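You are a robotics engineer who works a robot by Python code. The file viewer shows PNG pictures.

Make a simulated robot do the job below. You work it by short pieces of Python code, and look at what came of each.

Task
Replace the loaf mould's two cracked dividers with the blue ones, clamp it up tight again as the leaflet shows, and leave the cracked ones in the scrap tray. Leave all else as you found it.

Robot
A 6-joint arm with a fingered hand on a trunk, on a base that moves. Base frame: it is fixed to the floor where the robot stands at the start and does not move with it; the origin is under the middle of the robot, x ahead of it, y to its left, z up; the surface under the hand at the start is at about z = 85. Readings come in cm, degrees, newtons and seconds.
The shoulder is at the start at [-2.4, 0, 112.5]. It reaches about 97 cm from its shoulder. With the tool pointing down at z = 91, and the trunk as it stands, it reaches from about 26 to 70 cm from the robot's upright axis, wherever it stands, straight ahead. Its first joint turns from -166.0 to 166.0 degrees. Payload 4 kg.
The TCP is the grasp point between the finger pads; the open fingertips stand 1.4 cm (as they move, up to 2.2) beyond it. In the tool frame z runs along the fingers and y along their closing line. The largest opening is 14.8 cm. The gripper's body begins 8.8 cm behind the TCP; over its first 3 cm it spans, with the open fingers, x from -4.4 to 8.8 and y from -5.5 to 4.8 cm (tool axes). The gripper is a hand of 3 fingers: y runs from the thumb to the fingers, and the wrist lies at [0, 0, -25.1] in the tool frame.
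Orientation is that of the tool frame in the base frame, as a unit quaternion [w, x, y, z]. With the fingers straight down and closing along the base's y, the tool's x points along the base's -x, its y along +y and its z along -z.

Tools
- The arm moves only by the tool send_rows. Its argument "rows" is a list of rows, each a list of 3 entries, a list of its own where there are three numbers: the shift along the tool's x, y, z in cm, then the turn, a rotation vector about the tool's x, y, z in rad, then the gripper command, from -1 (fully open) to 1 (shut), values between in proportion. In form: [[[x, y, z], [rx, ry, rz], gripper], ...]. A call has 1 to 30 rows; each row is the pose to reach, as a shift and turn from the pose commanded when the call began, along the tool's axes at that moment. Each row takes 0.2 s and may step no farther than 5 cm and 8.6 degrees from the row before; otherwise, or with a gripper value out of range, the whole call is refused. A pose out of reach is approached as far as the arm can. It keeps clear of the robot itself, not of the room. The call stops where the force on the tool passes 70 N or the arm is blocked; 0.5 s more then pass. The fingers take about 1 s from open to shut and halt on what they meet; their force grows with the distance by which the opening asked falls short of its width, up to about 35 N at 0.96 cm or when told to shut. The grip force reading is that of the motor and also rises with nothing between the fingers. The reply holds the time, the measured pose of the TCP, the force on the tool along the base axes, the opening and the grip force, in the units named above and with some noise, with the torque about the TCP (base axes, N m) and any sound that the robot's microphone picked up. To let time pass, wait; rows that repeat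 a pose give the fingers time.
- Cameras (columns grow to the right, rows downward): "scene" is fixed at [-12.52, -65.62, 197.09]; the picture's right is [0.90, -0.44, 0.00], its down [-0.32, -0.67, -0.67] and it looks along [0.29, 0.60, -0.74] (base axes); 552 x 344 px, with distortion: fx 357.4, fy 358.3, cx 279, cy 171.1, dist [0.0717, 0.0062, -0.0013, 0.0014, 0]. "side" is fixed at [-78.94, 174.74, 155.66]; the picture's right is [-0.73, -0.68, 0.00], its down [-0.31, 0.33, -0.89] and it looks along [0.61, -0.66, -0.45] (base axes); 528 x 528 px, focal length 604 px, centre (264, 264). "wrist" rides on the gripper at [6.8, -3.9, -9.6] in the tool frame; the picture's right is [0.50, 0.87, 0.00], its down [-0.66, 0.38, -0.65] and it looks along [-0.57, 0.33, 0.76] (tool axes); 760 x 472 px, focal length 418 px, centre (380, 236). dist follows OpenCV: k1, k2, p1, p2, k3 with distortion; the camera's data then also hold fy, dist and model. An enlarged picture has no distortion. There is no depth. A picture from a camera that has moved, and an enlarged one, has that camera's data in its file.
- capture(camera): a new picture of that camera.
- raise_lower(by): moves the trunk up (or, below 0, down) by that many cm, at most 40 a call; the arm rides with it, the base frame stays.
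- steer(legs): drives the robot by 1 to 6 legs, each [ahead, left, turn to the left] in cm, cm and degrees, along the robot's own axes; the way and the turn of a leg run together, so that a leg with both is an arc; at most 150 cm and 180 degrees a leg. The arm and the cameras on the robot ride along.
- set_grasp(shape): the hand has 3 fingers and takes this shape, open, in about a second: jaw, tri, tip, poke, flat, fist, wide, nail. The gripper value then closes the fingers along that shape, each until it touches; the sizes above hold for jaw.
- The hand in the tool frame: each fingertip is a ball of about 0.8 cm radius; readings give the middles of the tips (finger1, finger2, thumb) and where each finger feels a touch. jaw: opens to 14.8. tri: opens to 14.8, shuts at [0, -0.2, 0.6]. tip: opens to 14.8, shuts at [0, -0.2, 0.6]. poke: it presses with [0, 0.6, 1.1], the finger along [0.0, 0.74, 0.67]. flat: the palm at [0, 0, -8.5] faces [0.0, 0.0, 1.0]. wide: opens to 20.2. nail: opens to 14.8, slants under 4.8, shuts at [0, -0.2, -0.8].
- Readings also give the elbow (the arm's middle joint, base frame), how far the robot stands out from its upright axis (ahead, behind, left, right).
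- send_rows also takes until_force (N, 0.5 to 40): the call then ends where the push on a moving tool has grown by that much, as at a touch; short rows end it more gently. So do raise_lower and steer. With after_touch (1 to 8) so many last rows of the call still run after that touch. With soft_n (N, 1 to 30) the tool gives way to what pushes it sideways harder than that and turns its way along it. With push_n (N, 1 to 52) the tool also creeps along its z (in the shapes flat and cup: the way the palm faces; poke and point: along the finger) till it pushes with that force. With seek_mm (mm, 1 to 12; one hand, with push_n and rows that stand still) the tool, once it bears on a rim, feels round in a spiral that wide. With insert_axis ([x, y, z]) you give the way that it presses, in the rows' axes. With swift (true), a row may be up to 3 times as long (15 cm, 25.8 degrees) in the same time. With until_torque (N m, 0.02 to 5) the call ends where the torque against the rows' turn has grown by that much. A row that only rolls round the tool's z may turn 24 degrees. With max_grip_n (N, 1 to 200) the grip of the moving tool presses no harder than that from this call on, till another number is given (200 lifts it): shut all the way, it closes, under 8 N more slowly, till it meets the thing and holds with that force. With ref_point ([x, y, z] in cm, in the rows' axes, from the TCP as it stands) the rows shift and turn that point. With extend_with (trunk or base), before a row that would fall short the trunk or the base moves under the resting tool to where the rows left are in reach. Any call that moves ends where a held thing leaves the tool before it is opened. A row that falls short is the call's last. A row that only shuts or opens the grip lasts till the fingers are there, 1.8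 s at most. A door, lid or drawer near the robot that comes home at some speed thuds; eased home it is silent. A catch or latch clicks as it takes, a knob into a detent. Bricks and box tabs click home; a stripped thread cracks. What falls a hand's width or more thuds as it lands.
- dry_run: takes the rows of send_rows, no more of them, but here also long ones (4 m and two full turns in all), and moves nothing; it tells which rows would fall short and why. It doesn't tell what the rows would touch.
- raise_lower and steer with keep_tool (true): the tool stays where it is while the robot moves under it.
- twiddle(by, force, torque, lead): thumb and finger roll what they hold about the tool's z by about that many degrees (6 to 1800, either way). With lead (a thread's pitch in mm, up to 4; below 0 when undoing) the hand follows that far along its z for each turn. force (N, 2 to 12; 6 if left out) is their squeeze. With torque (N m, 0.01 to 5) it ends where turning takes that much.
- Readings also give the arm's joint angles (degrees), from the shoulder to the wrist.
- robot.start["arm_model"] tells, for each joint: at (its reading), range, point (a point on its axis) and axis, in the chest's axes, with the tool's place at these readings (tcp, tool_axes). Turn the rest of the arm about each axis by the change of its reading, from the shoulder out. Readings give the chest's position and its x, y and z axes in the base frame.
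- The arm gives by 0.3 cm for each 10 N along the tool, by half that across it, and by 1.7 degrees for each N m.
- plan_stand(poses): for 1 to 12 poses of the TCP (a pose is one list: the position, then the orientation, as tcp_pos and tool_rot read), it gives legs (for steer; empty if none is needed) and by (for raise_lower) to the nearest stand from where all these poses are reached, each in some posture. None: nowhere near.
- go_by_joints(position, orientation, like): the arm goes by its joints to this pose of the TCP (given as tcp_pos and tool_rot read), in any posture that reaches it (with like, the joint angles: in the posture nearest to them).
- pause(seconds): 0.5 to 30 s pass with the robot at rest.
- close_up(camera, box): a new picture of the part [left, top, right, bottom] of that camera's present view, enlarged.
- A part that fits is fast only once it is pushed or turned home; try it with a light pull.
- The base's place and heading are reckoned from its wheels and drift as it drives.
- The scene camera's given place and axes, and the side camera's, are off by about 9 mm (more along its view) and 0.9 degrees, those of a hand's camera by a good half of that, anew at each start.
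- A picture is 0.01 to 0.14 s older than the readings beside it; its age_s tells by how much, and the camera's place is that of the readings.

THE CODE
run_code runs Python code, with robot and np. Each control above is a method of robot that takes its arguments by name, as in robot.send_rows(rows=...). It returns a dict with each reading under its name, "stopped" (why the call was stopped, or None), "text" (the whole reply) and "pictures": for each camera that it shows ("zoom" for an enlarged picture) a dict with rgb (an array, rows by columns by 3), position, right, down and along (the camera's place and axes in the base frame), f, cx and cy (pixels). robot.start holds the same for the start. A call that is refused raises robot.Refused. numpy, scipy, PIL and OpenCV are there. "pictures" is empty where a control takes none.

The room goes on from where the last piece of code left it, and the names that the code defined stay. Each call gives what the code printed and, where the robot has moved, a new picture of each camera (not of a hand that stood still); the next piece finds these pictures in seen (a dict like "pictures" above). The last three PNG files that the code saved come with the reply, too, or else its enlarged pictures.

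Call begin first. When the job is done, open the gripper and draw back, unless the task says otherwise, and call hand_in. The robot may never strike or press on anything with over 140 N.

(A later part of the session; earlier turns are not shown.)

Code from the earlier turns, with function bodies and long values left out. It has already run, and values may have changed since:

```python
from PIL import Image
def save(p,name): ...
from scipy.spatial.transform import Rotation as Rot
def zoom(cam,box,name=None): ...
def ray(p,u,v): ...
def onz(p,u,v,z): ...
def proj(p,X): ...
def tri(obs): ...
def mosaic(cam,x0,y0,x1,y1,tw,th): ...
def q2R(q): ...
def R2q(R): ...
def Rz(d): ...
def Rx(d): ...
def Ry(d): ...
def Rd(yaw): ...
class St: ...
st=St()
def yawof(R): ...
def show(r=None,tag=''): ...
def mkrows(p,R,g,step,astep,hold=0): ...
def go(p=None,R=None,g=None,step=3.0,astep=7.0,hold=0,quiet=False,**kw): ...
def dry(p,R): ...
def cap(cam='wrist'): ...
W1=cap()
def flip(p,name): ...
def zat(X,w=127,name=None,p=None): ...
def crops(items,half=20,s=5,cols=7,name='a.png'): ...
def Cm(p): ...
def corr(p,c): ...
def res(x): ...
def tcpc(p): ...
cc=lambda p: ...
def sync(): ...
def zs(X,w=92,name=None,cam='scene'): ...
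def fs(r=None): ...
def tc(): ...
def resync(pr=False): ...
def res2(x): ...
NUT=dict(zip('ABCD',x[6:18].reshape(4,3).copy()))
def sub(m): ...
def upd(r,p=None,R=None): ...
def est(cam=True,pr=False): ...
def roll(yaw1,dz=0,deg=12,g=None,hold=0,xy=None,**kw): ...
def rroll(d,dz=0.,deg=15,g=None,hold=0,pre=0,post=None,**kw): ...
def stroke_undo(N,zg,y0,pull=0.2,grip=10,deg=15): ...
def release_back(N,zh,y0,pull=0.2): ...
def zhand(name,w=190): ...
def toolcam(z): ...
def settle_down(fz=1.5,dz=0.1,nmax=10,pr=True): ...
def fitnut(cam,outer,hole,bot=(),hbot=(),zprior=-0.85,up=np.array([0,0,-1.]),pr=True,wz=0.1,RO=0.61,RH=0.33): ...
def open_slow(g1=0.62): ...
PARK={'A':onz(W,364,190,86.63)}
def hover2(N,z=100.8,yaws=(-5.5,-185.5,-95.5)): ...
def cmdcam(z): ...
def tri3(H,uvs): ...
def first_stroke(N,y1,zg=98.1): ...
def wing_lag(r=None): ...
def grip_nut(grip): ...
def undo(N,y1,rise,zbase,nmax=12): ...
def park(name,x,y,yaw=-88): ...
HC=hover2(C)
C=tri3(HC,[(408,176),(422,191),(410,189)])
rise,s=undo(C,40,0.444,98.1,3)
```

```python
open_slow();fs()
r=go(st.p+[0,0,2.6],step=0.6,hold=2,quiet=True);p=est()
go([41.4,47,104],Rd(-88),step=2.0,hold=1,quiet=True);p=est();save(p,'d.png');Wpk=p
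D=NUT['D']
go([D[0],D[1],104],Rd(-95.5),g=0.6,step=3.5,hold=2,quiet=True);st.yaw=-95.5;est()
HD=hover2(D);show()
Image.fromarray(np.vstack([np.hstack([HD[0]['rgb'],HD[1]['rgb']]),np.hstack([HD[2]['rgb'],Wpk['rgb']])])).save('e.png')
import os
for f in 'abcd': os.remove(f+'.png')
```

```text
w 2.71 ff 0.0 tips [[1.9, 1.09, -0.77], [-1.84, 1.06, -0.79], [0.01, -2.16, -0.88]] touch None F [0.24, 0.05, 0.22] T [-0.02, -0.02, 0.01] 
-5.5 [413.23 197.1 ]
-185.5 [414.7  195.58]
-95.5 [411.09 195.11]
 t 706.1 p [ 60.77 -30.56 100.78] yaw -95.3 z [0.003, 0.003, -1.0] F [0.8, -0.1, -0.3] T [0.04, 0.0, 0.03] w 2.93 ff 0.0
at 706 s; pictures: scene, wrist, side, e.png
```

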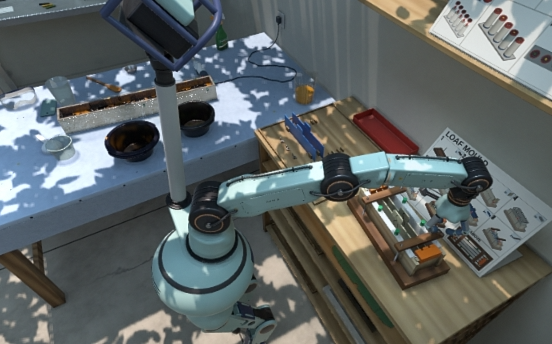

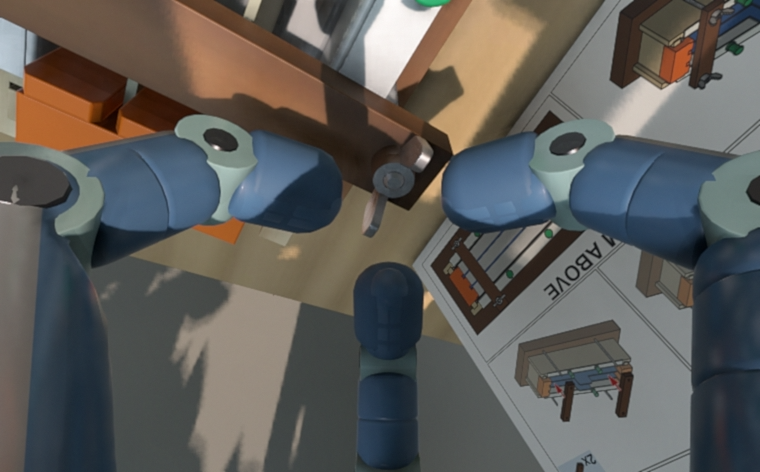

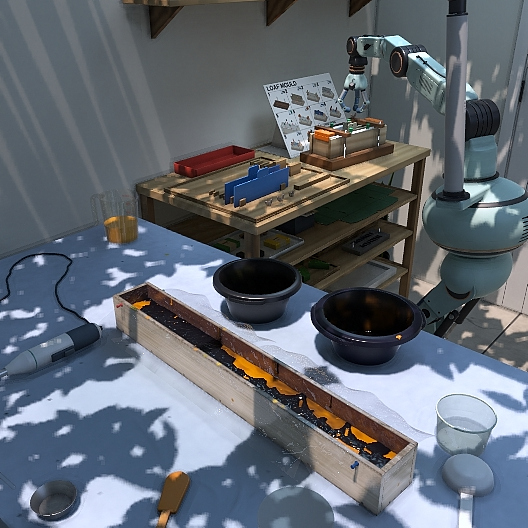

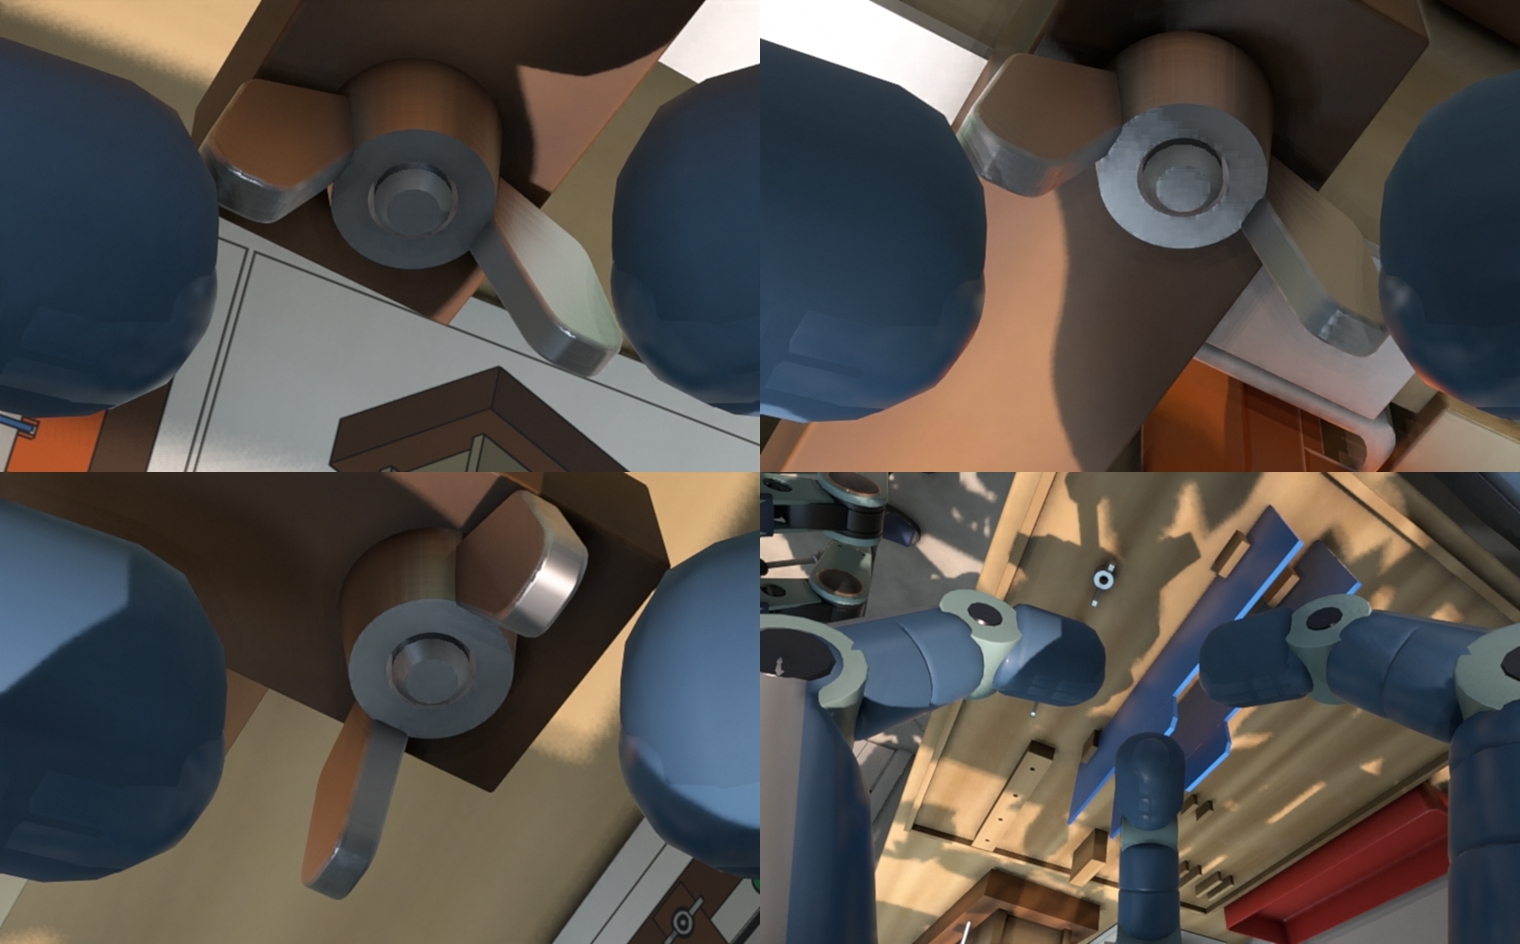

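```python
D=tri3(HD,[(413,198),(422,176),(431,196)]);NUT['D']=D
W=cc(Wpk);print('C',onz(W,343,108,86.45),'rim +y',onz(W,560,10,86.2),onz(W,700,128,86.2),'clip',onz(W,470,82,88))
PARK['C']=onz(W,343,108,86.45)
if first_stroke(D,45):
    rise,s=undo(D,45,0.039,98.1);print(rise,s)
    if s=='free' and rise<0.47:
        go(st.p-[0,0,0.2],quiet=True);release_back(D,101,-135,0.17)
        rise,s=undo(D,45,rise,98.1,3);print(rise,s)
zhand('a.png');show()
```

```text
[ 61.03 -30.63  98.83] [0.05, 0.02, 0.05] [ 61.05 -30.61  98.91] [0.15, 0.09, 0.07]
C [41.61 41.38 86.45] rim +y [49.36 53.14 86.2 ] [63.11 53.19 86.2 ] clip [47.02 47.51 88.  ]
   w 2.93 ff 0.0 tips [[2.05, 1.09, -0.81], [-1.95, 1.08, -0.81], [0.04, -2.22, -0.9]] touch None F [-0.19, -0.13, 0.02] T [0.04, 0.02, -0.01] 
   w 0.91 ff 14.9 tips [[1.37, 0.79, -0.8], [-0.91, 0.86, -0.64], [0.0, -1.12, -0.82]] touch [[1.11, 0.22, -0.53], [-0.54, 0.42, -0.27], [-0.02, -0.51, -0.37]] F [1.15, -2.26, 0.71] T [0.0, 0.05, 0.0] 
torques [-0.06, -0.03, -0.06, -0.02] [4.87, -2.06, 0.89]
   w 0.85 ff 15.5 tips [[1.25, 0.72, -0.92], [-0.93, 0.72, -0.72], [0.0, -1.23, -0.75]] touch [[1.18, 0.16, -0.61], [-0.63, 0.27, -0.37], [0.11, -0.75, -0.2]] F [0.8, 2.57, 2.39] T [-0.07, -0.1, 0.0] 
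rise 0.089 w 1.17 F [-1.41, 0.82, -4.35] Tz -0.04 w 1.11 lag -0.5 
rise 0.139 w 1.21 F [0.65, 2.68, -1.48] Tz 0.01 w 1.2 lag -11.2 
rise 0.192 w 0.96 F [-0.26, 2.55, -5.47] Tz -0.02 w 0.82 lag -1.0 
rise 0.243 w 0.97 F [-0.43, 1.49, -2.57] Tz -0.03 w 0.87 lag -1.2 
rise 0.293 w 1.07 F [1.52, 5.93, -1.45] Tz -0.05 w 1.06 lag -10.9 
rise 0.346 w 1.15 F [-1.87, 0.44, -0.11] Tz -0.01 w 1.13 lag 0.3 
   more pull [-2.83, -0.7, -3.8] 1.08
rise 0.396 w 1.26 F [-1.73, -0.37, -2.34] Tz -0.04 w 1.2 lag -2.8 
rise 0.447 w 1.25 F [-0.3, 0.51, -0.45] Tz -0.02 w 1.11 lag 3.2 
   more pull [0.14, 0.7, -0.17] 1.14
0.4465717881147221 free
rise 0.497 w 1.22 F [-0.09, 0.59, -0.24] Tz -0.01 w 1.08 lag 0.3 
   more pull [0.14, 0.45, -0.27] 1.08
0.4965717881147221 free
 t 829.4 p [ 61.04 -30.56  98.64] yaw 44.9 z [-0.003, -0.003, -1.0] F [0.0, 0.1, -0.3] T [0.01, -0.01, -0.01] w 1.08 ff 5.4
at 829 s; pictures: scene, wrist, side, a.png
```

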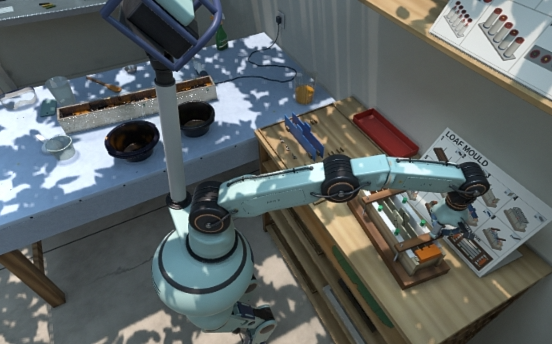

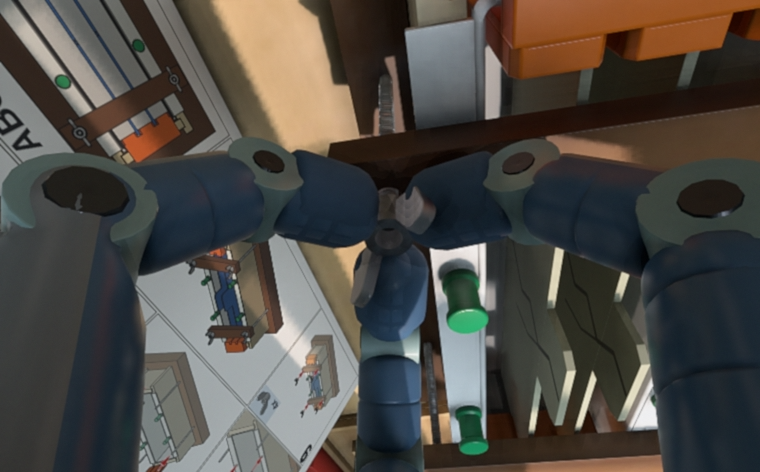

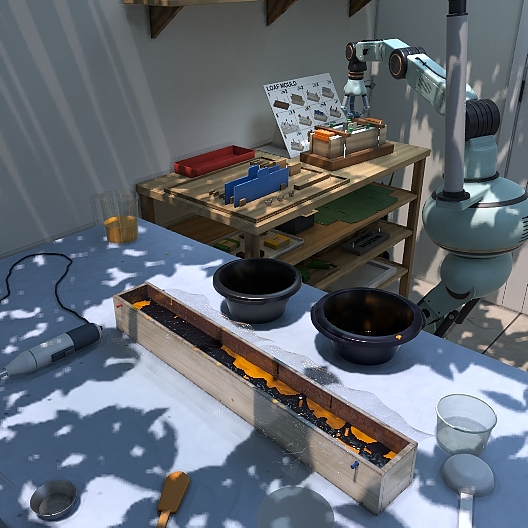

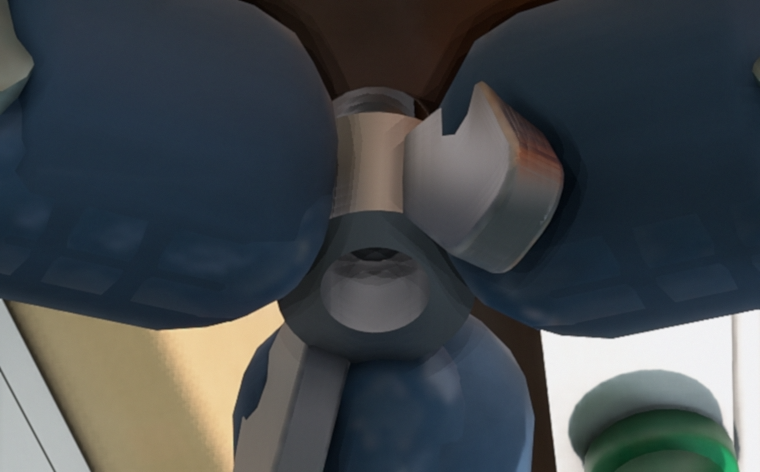

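```python
import inspect
_sd=settle_down
def settle_down(fz=1.5,dz=0.1,nmax=10,pr=False): return _sd(fz,dz,nmax+3,pr)
zlast=park('D',41.4,47.0)
```

```text
w 1.08 ff 5.4 tips [[1.15, 0.65, -0.87], [-1.09, 0.66, -0.95], [0.03, -1.31, -0.76]] touch [[0.93, 0.11, -0.76], [-1.09, 0.15, -0.87], [0.01, -0.73, -0.74]] F [-0.04, -0.25, 0.18] T [0.03, 0.02, 0.03] 
   w 1.15 ff 3.6 tips [[1.15, 0.65, -0.87], [-1.17, 0.64, -1.02], [0.07, -1.3, -0.92]] touch [[1.08, 0.07, -0.83], [-1.19, 0.16, -0.82], [0.01, -0.69, -0.81]] F [-0.05, 0.16, 0.26] T [0.0, 0.03, 0.0] 
 t 851.7 p [41.29 47.01 87.96] yaw -87.7 z [-0.001, 0.001, -1.0] F [0.1, -0.1, -0.2] T [0.01, 0.03, -0.02] w 1.15 ff 3.2  
[-0.46, 0.07, 0.3]
   w 1.17 ff 3.5 tips [[1.15, 0.65, -0.87], [-1.17, 0.64, -1.02], [0.07, -1.3, -0.92]] touch [[1.07, 0.09, -0.89], [-1.18, 0.36, -0.59], [0.02, -0.85, -0.66]] F [-0.16, -0.23, 1.41] T [-0.01, -0.03, -0.01] 
   w 2.93 ff 0.1 tips [[1.74, 1.07, -1.0], [-1.76, 1.11, -0.9], [-0.05, -1.97, -0.97]] touch [None, None, [-0.01, -2.02, -0.14]] F [0.43, 0.09, 2.18] T [-0.01, 0.02, -0.01]
at 866 s; pictures: scene, wrist, side, a.png, b.png, c.png
```

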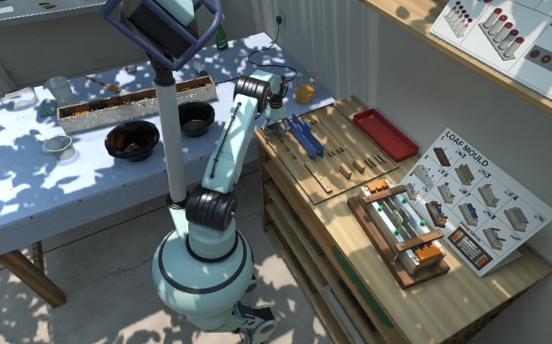

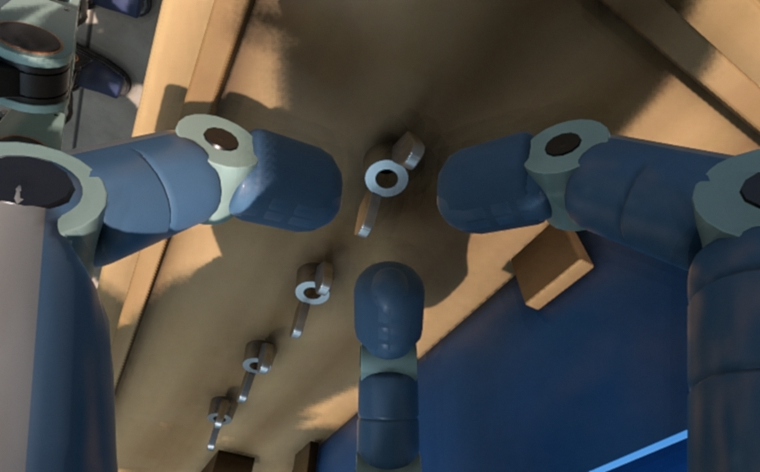

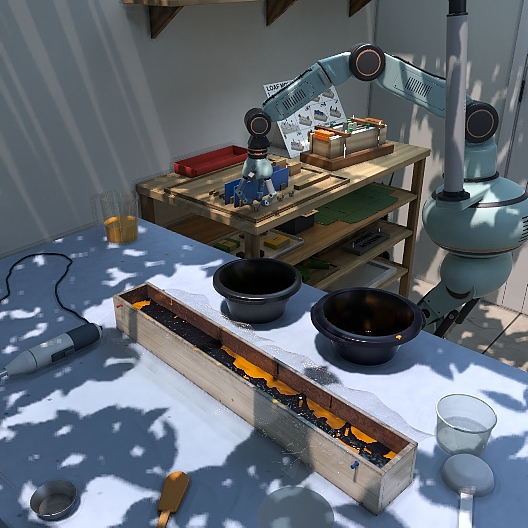

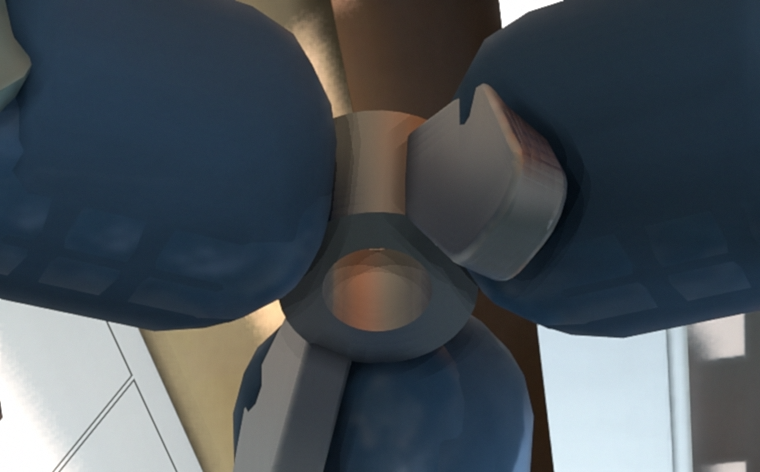

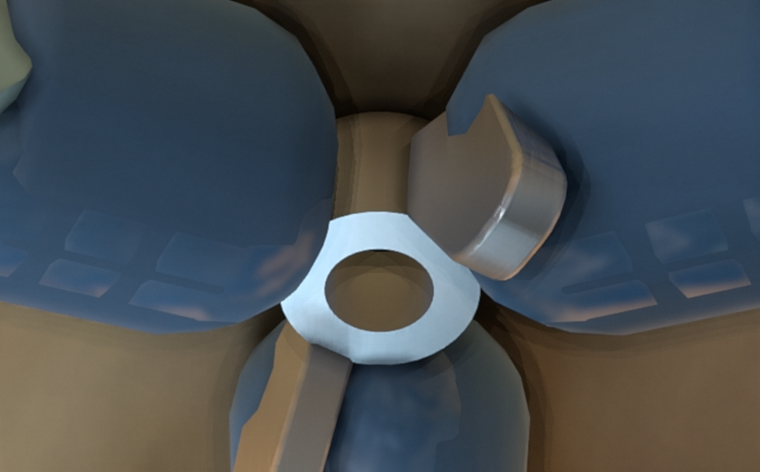

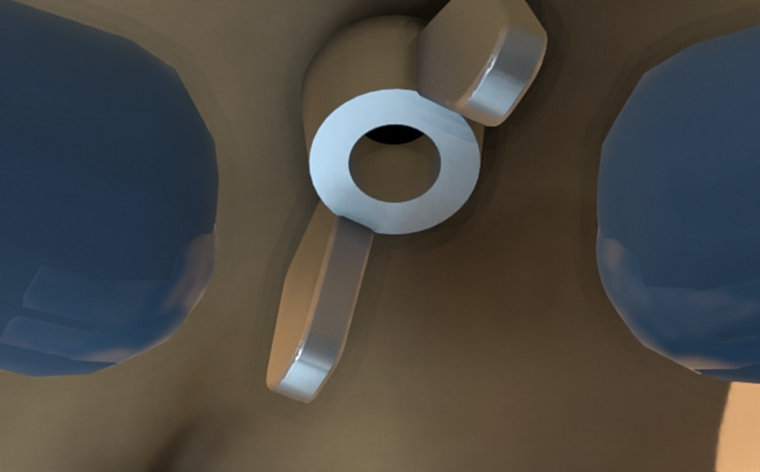

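```python
PARK['D']=onz(cc(zlast),394,162,86.45)
go([st.p[0],st.p[1],106],Rd(-88),step=2.5,quiet=True)
go([55,-10,106],Rd(-88),step=3.5,quiet=True);st.yaw=-88
r=robot.set_grasp(shape='tip');st.g=-1;upd(r,st.p,st.R)
def view(P,R,X,w=380,name=None,hold=2):
    go(P,R,step=3,astep=8,hold=hold,quiet=True);st.yaw=yawof(R) if abs(yawof(R)-st.yaw)<180 else yawof(R)-360
    p=est();z=zat(X,w,name,p);z['cmd']=(st.p.copy(),st.R.copy());z['full']=p;return z
E1=view([53,-7.5,103],Rd(-35.6),[56.4,-7,97],420,'a.png')
E2=view([56,-11,103],Rd(-125.6),[56.4,-7,97],420,'b.png')
E3=view([56.5,-6,103],Rd(54.4),[56.4,-7,97],420,'c.png')
```

```text
at 882 s; pictures: scene, wrist, side, a.png, b.png, c.png
```

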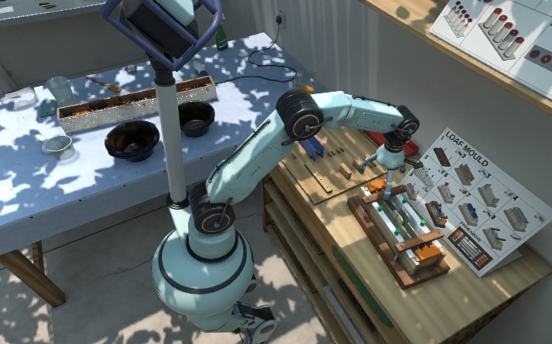

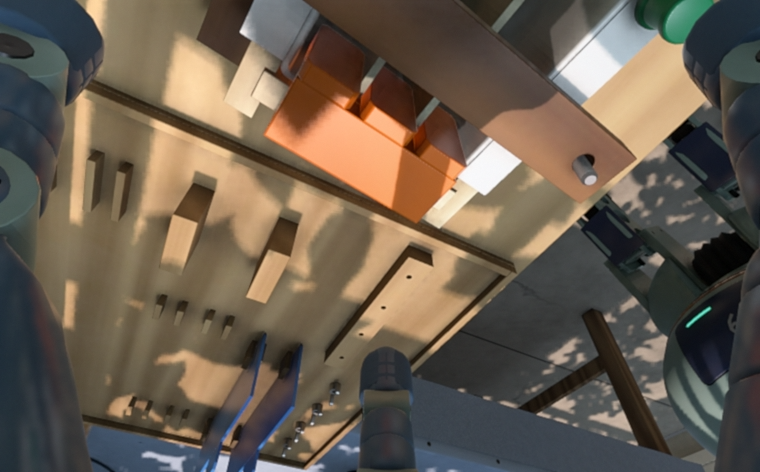

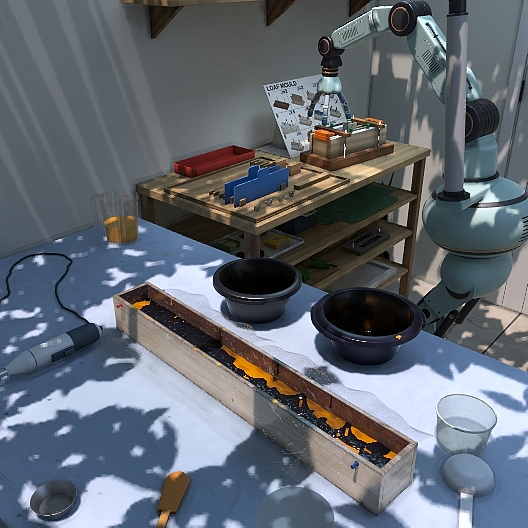

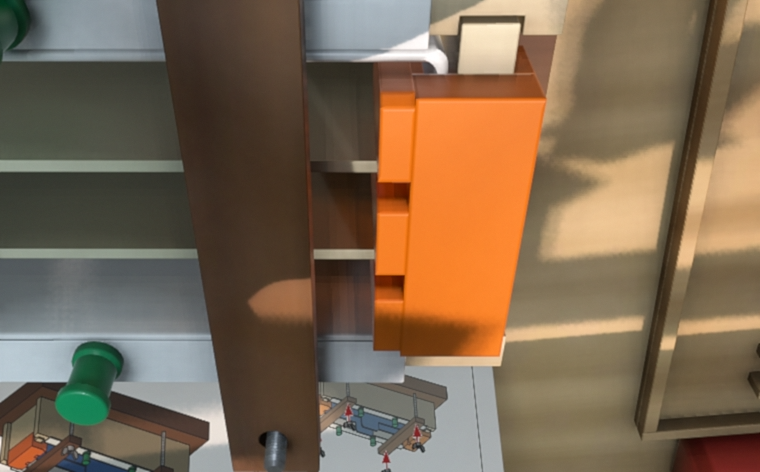

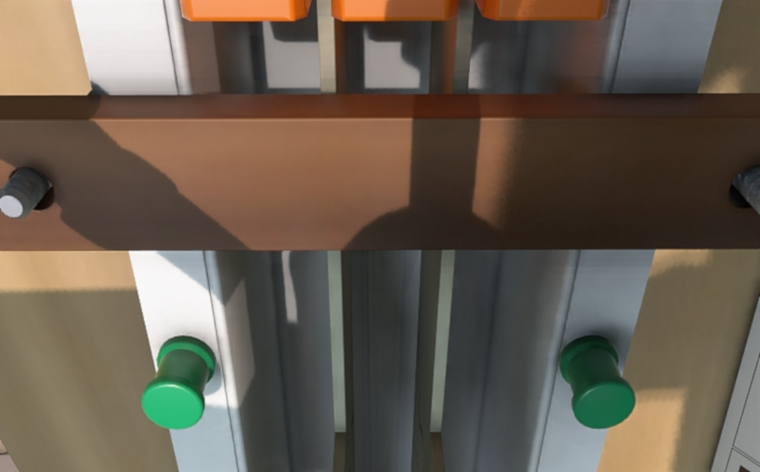

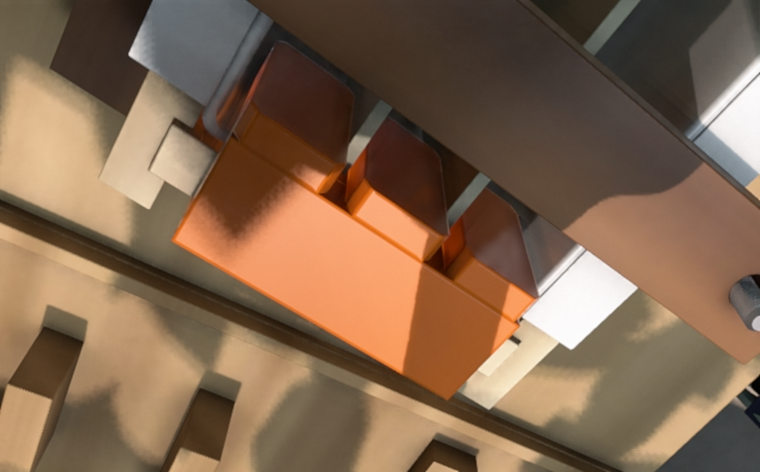

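```python
P4=np.array([NUT[n] for n in 'ABCD']);O=P4.mean(0);O[2]=0
dv=(NUT['A']+NUT['B']-NUT['C']-NUT['D']);du=(NUT['B']+NUT['D']-NUT['A']-NUT['C'])
print(np.degrees(np.arctan2(dv[1],dv[0]))-90,np.degrees(np.arctan2(du[1],du[0])))
TH=-5.35
def toM(X): return Rz(-TH)@(np.array(X)-O)
def frM(m): return O+Rz(TH)@np.array(m,float)
print(O,[toM(NUT[n]) for n in 'ABCD'])
e1,e2,e3=cc(E1),cc(E2),cc(E3)
def T(name,*obs):
    X,e=tri(obs);print(name,toM(X),e);return X
T('comb near inner',(e1,415,99),(e3,519,327));T('comb near outer',(e1,545,98),(e3,449,399));T('comb far inner',(e1,401,355),(e3,232,136));T('comb far outer',(e1,502,356),(e3,174,241))
T('tooth2 near front',(e1,379,212),(e3,436,237));T('tooth2 far front',(e1,377,275),(e3,358,186));T('tooth1 far front',(e1,380,182),(e3,466,256));T('tooth3 near front',(e1,376,300),(e3,330,165))
T('flange corner near',(e1,432,0),(e3,571,349))
T('flange corner far',(e1,404,382),(e3,129,56))
for z_ in [96,96.3,96.6]:
    print(z_,'div by e1',[toM(onz(e1,340,v,z_))[0].round(2) for v in (161,172,250,260)],'by e2',[toM(onz(e2,u,290,z_))[0].round(2) for u in (329,341,441,454)])
print('bar edges',toM(onz(e2,380,117,98)),toM(onz(e2,380,250,98)),'bar bottom',[toM(onz(e2,380,95,z_)) for z_ in (96.6,96.8,97)])
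T('pinA',(e2,173,405),(cc(W1),458,99))
```

```text
-5.230333803712526 -5.436355537694182
[ 55.21 -20.04   0.  ] [array([-6.79, 10.02, 98.84]), array([ 6.75,  9.97, 98.85]), array([ -6.75, -10.  ,  98.79]), array([ 6.79, -9.99, 98.87])]
comb near inner [-3.66 13.35 97.76] [0.03, 0.03]
comb near outer [-3.69 15.92 97.75] [0.07, 0.07]
comb far inner [ 3.55 13.35 97.71] [0.07, 0.07]
comb far outer [ 3.52 15.97 97.76] [0.09, 0.09]
tooth2 near front [-0.87 12.72 97.65] [0.01, 0.01]
tooth2 far front [ 1.02 12.75 97.57] [0.02, 0.02]
tooth1 far front [-1.65 12.72 97.63] [0.02, 0.02]
tooth3 near front [ 1.72 12.71 97.66] [0.01, 0.01]
flange corner near [-5.43 13.51 97.1 ] [0.16, 0.16]
flange corner far [ 5.81 13.61 96.55] [0.06, 0.06]
96 div by e1 [np.float64(-1.22), np.float64(-0.92), np.float64(1.43), np.float64(1.75)] by e2 [np.float64(-1.5), np.float64(-1.22), np.float64(1.17), np.float64(1.48)]
96.3 div by e1 [np.float64(-1.4), np.float64(-1.1), np.float64(1.2), np.float64(1.52)] by e2 [np.float64(-1.48), np.float64(-1.2), np.float64(1.14), np.float64(1.44)]
96.6 div by e1 [np.float64(-1.57), np.float64(-1.28), np.float64(0.98), np.float64(1.29)] by e2 [np.float64(-1.46), np.float64(-1.19), np.float64(1.11), np.float64(1.41)]
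bar edges [-0.32 11.19 98.  ] [-0.31  8.59 98.  ] bar bottom [array([-0.31, 11.14, 96.6 ]), array([-0.31, 11.2 , 96.8 ]), array([-0.31, 11.26, 97.  ])]
pinA [-5.03  4.93 98.39] [0.02, 0.02]
at 882 s; pictures: none, as the robot has not moved
```

```python
go([57,-10,106],step=2.5,quiet=True)
r=robot.set_grasp(shape='nail');st.g=-1;upd(r,st.p,st.R)
st.yaw=54.4;roll(TH-180,deg=8,g=0.38)
go(frM([4.95,9.15,102]),Rd(TH-180),hold=3,quiet=True);fs();est()
go(frM([4.95,9.15,99.3]),Rd(TH-180),step=1,hold=2,quiet=True);fs();p=est()
def tipsM(r=None):
    r=r or st.last;return np.array([toM(st.p+st.R@np.array(t)) for t in r['fingertips']])
print(tipsM());zs(frM([4.95,9.15,98]),92,'a.png');zs(frM([4.95,9.15,98]),88,'b.png','side');
```

```text
w 4.77 ff 0.0 tips [[2.69, 1.6, -0.74], [-2.77, 1.61, -0.82], [-0.03, -3.08, -0.85]] touch None F [-0.04, -0.12, 0.17] T [-0.01, -0.02, 0.02] 
   w 4.78 ff 0.0 tips [[2.69, 1.6, -0.74], [-2.77, 1.61, -0.82], [-0.03, -3.08, -0.85]] touch None F [-0.06, 0.03, -0.35] T [0.01, 0.02, -0.01] 
[[  6.89   6.57 100.01]
 [  1.52   7.56 100.1 ]
 [  5.08  11.67 100.13]]
at 887 s; pictures: scene, wrist, side, a.png, b.png
```

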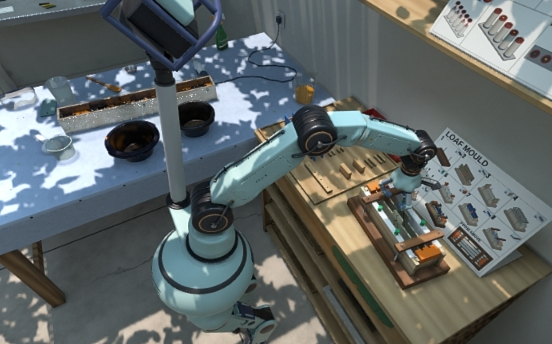

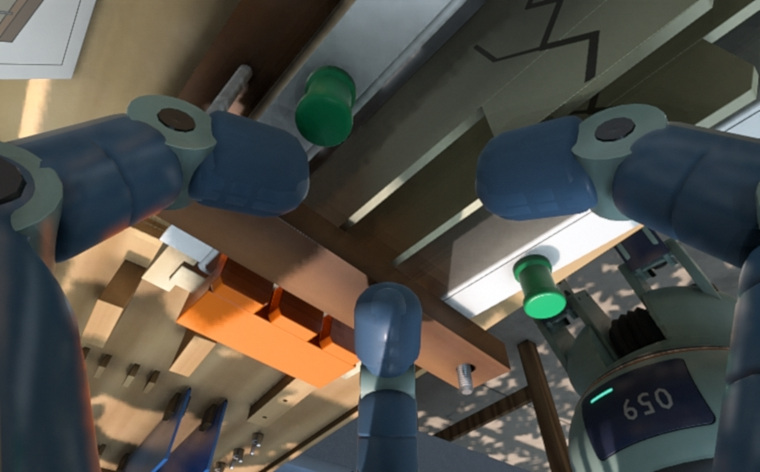

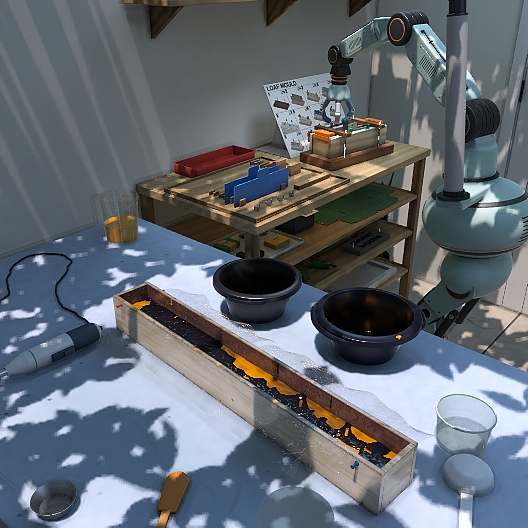

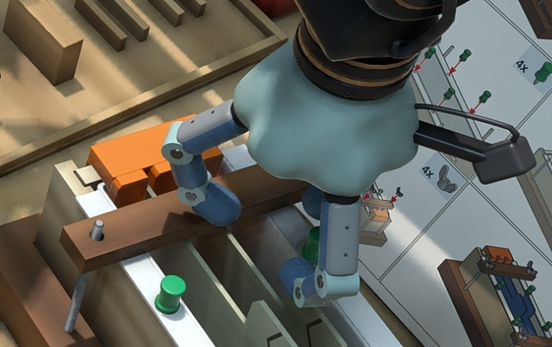

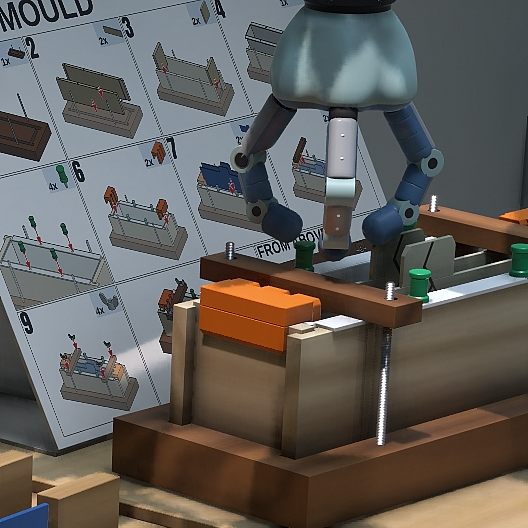

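```python
print(st.last['text']);print(st.p,toM(st.p),yawof(st.R),st.yaw,st.n);pc,Rc=tcpc(cap());print(pc,toM(pc),yawof(Rc))
```

```text
clock: 887.4
tcp_pos: [57.58, -14.83, 99.1]
tool_rot: [-0.006, 0.755, -0.656, -0.004]
contact_force: [0.4, -0.8, 0.1]
mean force: [-0.06, 0.03, -0.35]
torque: [0.01, 0.02, -0.01]
grip_width: 4.78
finger_force: 0.0
shape: nail
fingertips: [[2.69, 1.6, -0.74], [-2.77, 1.61, -0.82], [-0.03, -3.08, -0.85]]
joint angles: [14.6, 38.2, 0.0, 70.7, 3.0, 64.0, 156.1]
elbow: [26.03, -6.41, 136.18]
joints allow a turn about the tool's z of: [10.0, -320.0]
trunk travel left (down, up): [-27.5, 4.2]
robot x, y, heading: [0.11, 0.19, -0.0]
stands out: [65.7, 27.8, 35.0, 26.0]
chest position: [-5.46, -0.02, 112.97]
chest axes: [[0.9913, 0.0, -0.1317], [0.0, 1.0, 0.0], [0.1317, 0.0, 0.9913]]
[ 60.54 -11.86  99.28] [ 4.54  8.64 99.28] 164.0991851523376 -185.35 14
[ 57.8  -14.74  99.2 ] [ 2.08  5.51 99.2 ] 98.08533766601558
at 887 s; pictures: none, as the robot has not moved
```

```python
def cont_yaw(r=None):
    r=r or st.last;y=yawof(q2R(r['tool_rot']));j=r['joint angles'];g=-j[6]-90-j[0]
    return y+360*round((g-y)/360)
class Lost(Exception): pass
def upd(r,p=None,R=None):
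    st.last=r;pm=np.array(r['tcp_pos'],float);Rm=q2R(r['tool_rot'])
    if 'fell short' in r['text'] or 'falls short' in r['text'] or 'out of reach' in r['text']: print('!!',r['text'][-400:])
    if p is None or r['stopped']:
        st.p=pm;st.R=Rm;st.n=0;return r
    e=np.linalg.norm(pm-np.array(p));a=np.degrees(Rot.from_matrix(Rm@R.T).magnitude())
    if e>0.9 or a>3:
        st.p=pm;st.R=Rm;st.n=0;st.yaw=cont_yaw(r);print(r['text']);raise Lost(f'{e:.2f} cm {a:.1f} deg')
    st.p=np.array(p,float);st.R=R;return r
_mk=mkrows
def mkrows(p,R,g,step,astep,hold=0):
    if np.degrees(Rot.from_matrix(st.R.T@R).magnitude())>172: raise Lost('ambiguous half turn')
    return _mk(p,R,g,step,astep,hold)
upd(st.last);st.p,st.R=pc,Rc
go(st.p+[0,0,4],step=1,hold=2);st.n=0;est();st.yaw=cont_yaw();print(st.yaw)
roll(TH-180,deg=8,hold=1);est(pr=True)
go(frM([4.95,9.15,102]),Rd(TH-180),hold=2);est(pr=True)
go(frM([4.95,9.15,99.5]),Rd(TH-180),step=1,hold=2);fs();p=est(pr=True)
print(tipsM());zs(frM([4.95,9.15,98]),92,'a.png');zs(frM([4.95,9.15,98]),88,'b.png','side');
```

```text
t 888.7 p [ 57.95 -14.73 103.29] yaw 98.0 z [0.002, 0.014, -1.0] F [-0.2, 0.1, -0.9] T [0.0, -0.03, 0.02] w 4.78 ff 0.0  
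-261.97458452422103
  est [ 0.09  0.07 -0.08] 3
  est [0.05 0.06 0.  ] 4
 t 892.0 p [ 61.   -11.62 101.98] yaw 174.6 z [-0.002, -0.002, -1.0] F [0.6, -0.6, -1.1] T [0.02, 0.01, -0.03] w 4.78 ff 0.0  
  est [ 0.01 -0.23 -0.02] 5
  est [ 0.05 -0.21 -0.07] 6
 t 893.0 p [ 61.01 -11.45  99.38] yaw 174.5 z [-0.002, -0.002, -1.0] F [0.3, -0.6, 0.0] T [0.02, 0.03, -0.01] w 4.78 ff 0.0  
   w 4.78 ff 0.0 tips [[2.69, 1.6, -0.74], [-2.77, 1.61, -0.82], [-0.03, -3.08, -0.85]] touch None F [-0.02, 0.19, 0.01] T [0.02, 0.03, -0.01] 
  est [ 0.02 -0.06 -0.12] 7
  est [-0.05 -0.02 -0.05] 8
[[  7.64   7.54 100.22]
 [  2.18   7.53 100.3 ]
 [  4.92  12.22 100.33]]
at 893 s; pictures: scene, wrist, side, a.png, b.png
```

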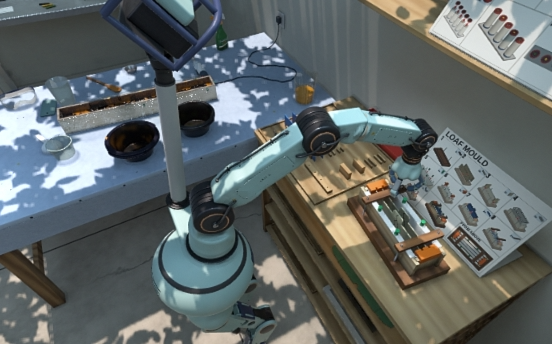

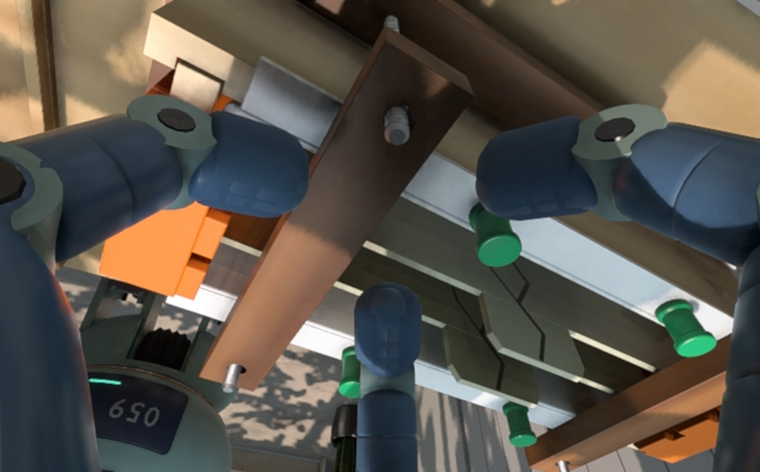

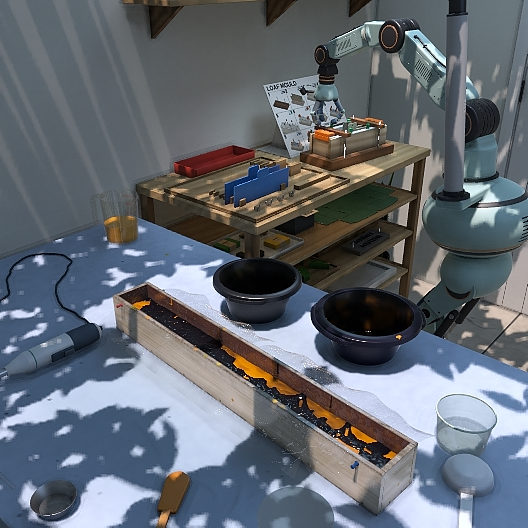

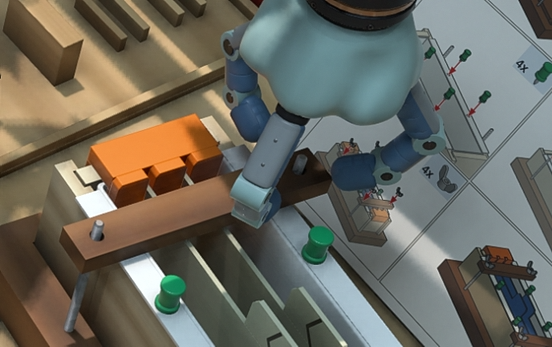

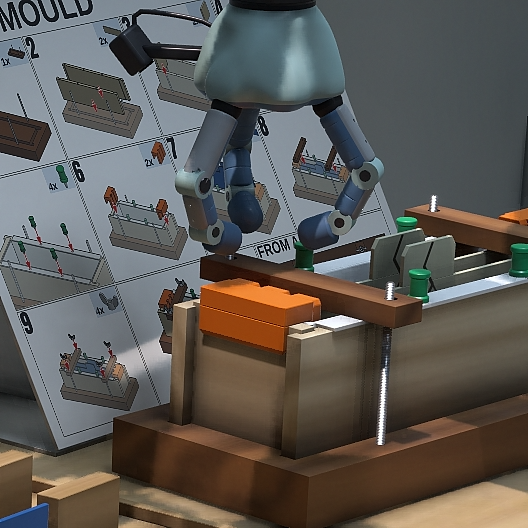

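```python
r=go(frM([4.95,9.15,97.0]),step=0.3,hold=2,until_force=3);fs()
if not r['stopped']:
    est();G1=dict(cap());
    r=grip_nut(7);r=go(hold=3,quiet=True);fs();print(tipsM());G1g=cap();save(G1g,'a.png')
    for dz in [0.3,0.4,0.5]:
        r=go(st.p+[0,0,dz],step=0.2,hold=2,quiet=True);fs()
        if r['mean force'][2]<-4: break
    zs(frM([0,10,98]),88,'b.png','side');
```

```text
t 895.4 p [ 60.99 -11.32  97.15] yaw 174.5 z [-0.002, -0.002, -1.0] F [-0.2, -0.7, -0.8] T [0.0, -0.02, 0.01] w 4.78 ff 0.1  
   w 4.78 ff 0.1 tips [[2.69, 1.6, -0.74], [-2.77, 1.61, -0.82], [-0.03, -3.08, -0.85]] touch None F [0.17, -0.13, -0.06] T [0.0, -0.02, 0.01] 
   w 3.11 ff 6.9 tips [[1.82, 1.15, -0.89], [-1.88, 1.18, -0.93], [-0.01, -2.63, -0.85]] touch [[1.65, 0.49, -0.58], [-1.71, 0.53, -0.57], [-0.01, -2.1, -0.82]] F [-0.13, -0.12, 0.07] T [0.0, -0.03, -0.02] 
[[ 6.76  8.01 97.91]
 [ 3.06  7.99 97.96]
 [ 4.94 11.79 97.87]]
   w 3.1 ff 7.2 tips [[1.82, 1.15, -0.89], [-1.83, 1.05, -0.95], [-0.01, -2.63, -0.85]] touch [[1.7, 0.45, -0.73], [-1.7, 0.49, -0.46], [0.04, -2.12, -0.78]] F [0.15, -0.01, 0.25] T [-0.04, -0.04, 0.0] 
   w 3.08 ff 6.8 tips [[1.82, 1.15, -0.89], [-1.83, 1.05, -0.95], [-0.01, -2.63, -0.85]] touch [[1.7, 0.46, -0.72], [-1.63, 0.51, -0.42], [-0.07, -2.03, -0.82]] F [-0.42, 0.1, -0.31] T [0.04, 0.0, 0.02] 
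   w 3.08 ff 6.9 tips [[1.82, 1.15, -0.89], [-1.83, 1.05, -0.95], [-0.01, -2.63, -0.85]] touch [[1.78, 0.49, -0.71], [-1.75, 0.55, -0.64], [-0.02, -2.12, -0.88]] F [-0.32, 0.38, -0.5] T [0.03, -0.01, -0.02]
at 901 s; pictures: scene, wrist, side, a.png, b.png
```

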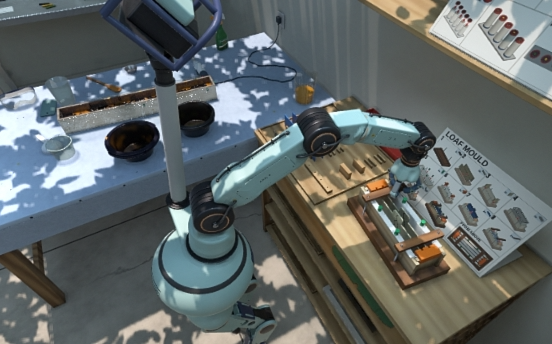

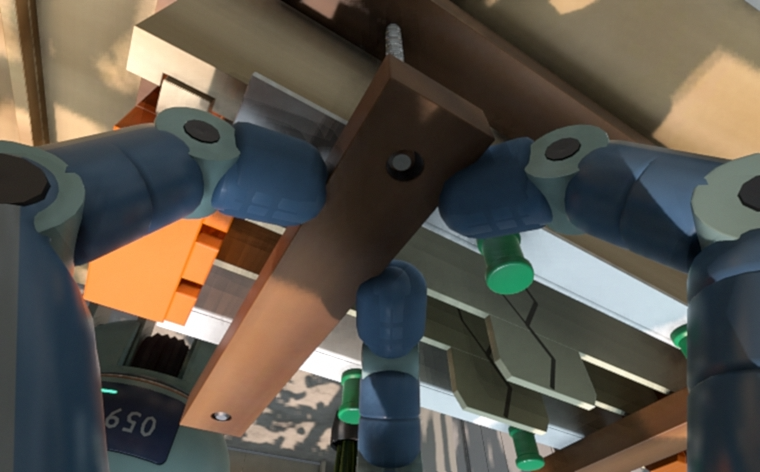

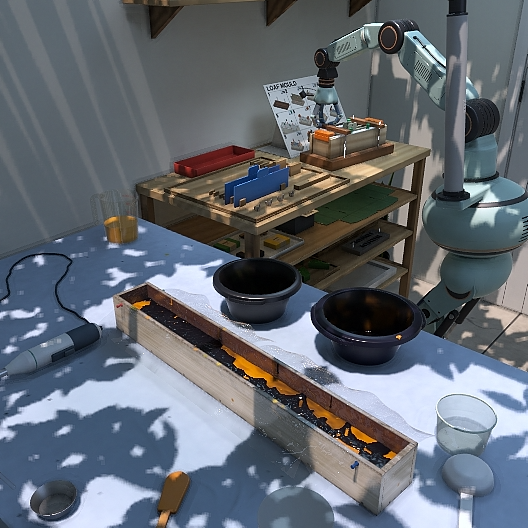

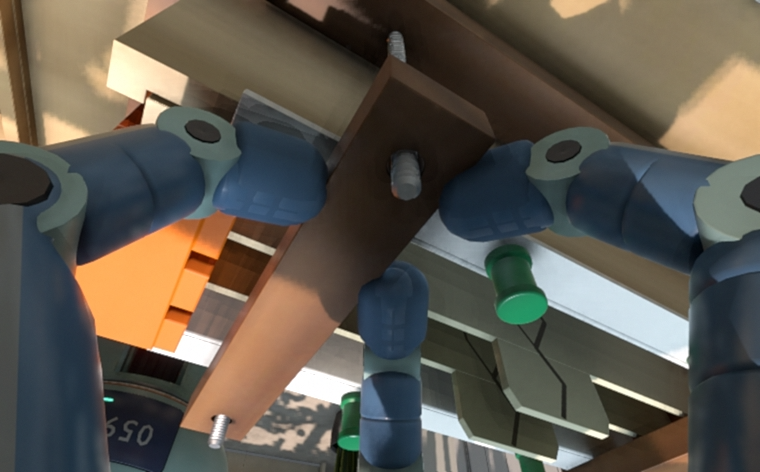

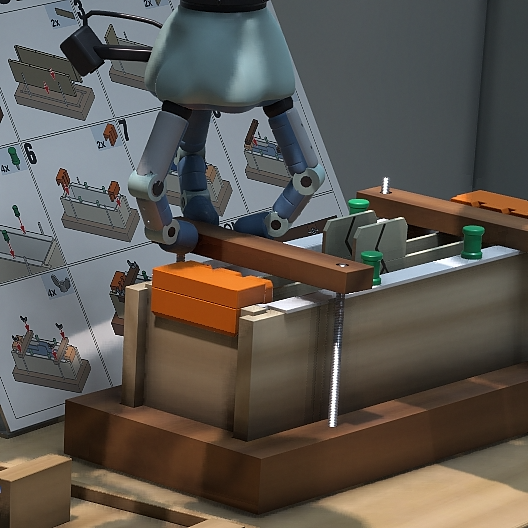

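```python
def snap():
    p=est();p['cmd']=(st.p.copy(),st.R.copy());return p
REF1={'g':G1g}
for z_ in [98.8,99.5,100.5]:
    r=go([st.p[0],st.p[1],z_],step=0.25,hold=2,quiet=True);fs();REF1[z_]=snap()
save(REF1[100.5],'a.png')
go([st.p[0],st.p[1],105],step=1,quiet=True)
go([52,-5,105],step=2,quiet=True);roll(-95,deg=6)
go([41.3,-3,105],Rd(-95),step=2,hold=1,quiet=True);est()
r=go([41.3,-3,92],Rd(-95),step=1.0,hold=2,until_force=4);fs();p=est()
zs([42,-8,88],130,'b.png')
```

```text
w 3.08 ff 7.0 tips [[1.76, 1.09, -0.9], [-1.83, 1.05, -0.95], [-0.01, -2.63, -0.85]] touch [[1.86, 0.53, -0.65], [-1.63, 0.54, -0.55], [0.04, -2.12, -0.83]] F [0.13, -0.22, -0.41] T [-0.02, -0.06, 0.03] 
   w 3.08 ff 6.4 tips [[1.76, 1.09, -0.9], [-1.83, 1.05, -0.95], [-0.01, -2.63, -0.85]] touch [[1.8, 0.53, -0.64], [-1.77, 0.43, -0.6], [-0.01, -2.16, -0.82]] F [-0.16, 0.26, -0.06] T [-0.02, -0.03, 0.03] 
   w 3.08 ff 6.9 tips [[1.76, 1.09, -0.9], [-1.83, 1.05, -0.95], [-0.01, -2.63, -0.85]] touch [[1.83, 0.56, -0.78], [-1.68, 0.51, -0.63], [0.08, -2.06, -0.79]] F [-0.19, -0.27, -0.4] T [-0.01, -0.04, 0.0] 
 t 918.8 p [41.38 -2.91 92.04] yaw -95.0 z [0.004, 0.001, -1.0] F [0.4, -0.4, -1.4] T [0.02, -0.01, 0.0] w 3.19 ff 7.1  
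   w 3.19 ff 7.1 tips [[1.78, 1.17, -0.93], [-1.83, 1.05, -0.95], [-0.01, -2.63, -0.85]] touch [[1.6, 0.57, -0.6], [-1.68, 0.51, -0.59], [0.05, -2.15, -0.8]] F [0.24, -0.14, -0.41] T [0.02, -0.01, 0.0]
at 919 s; pictures: scene, wrist, side, a.png, b.png
```

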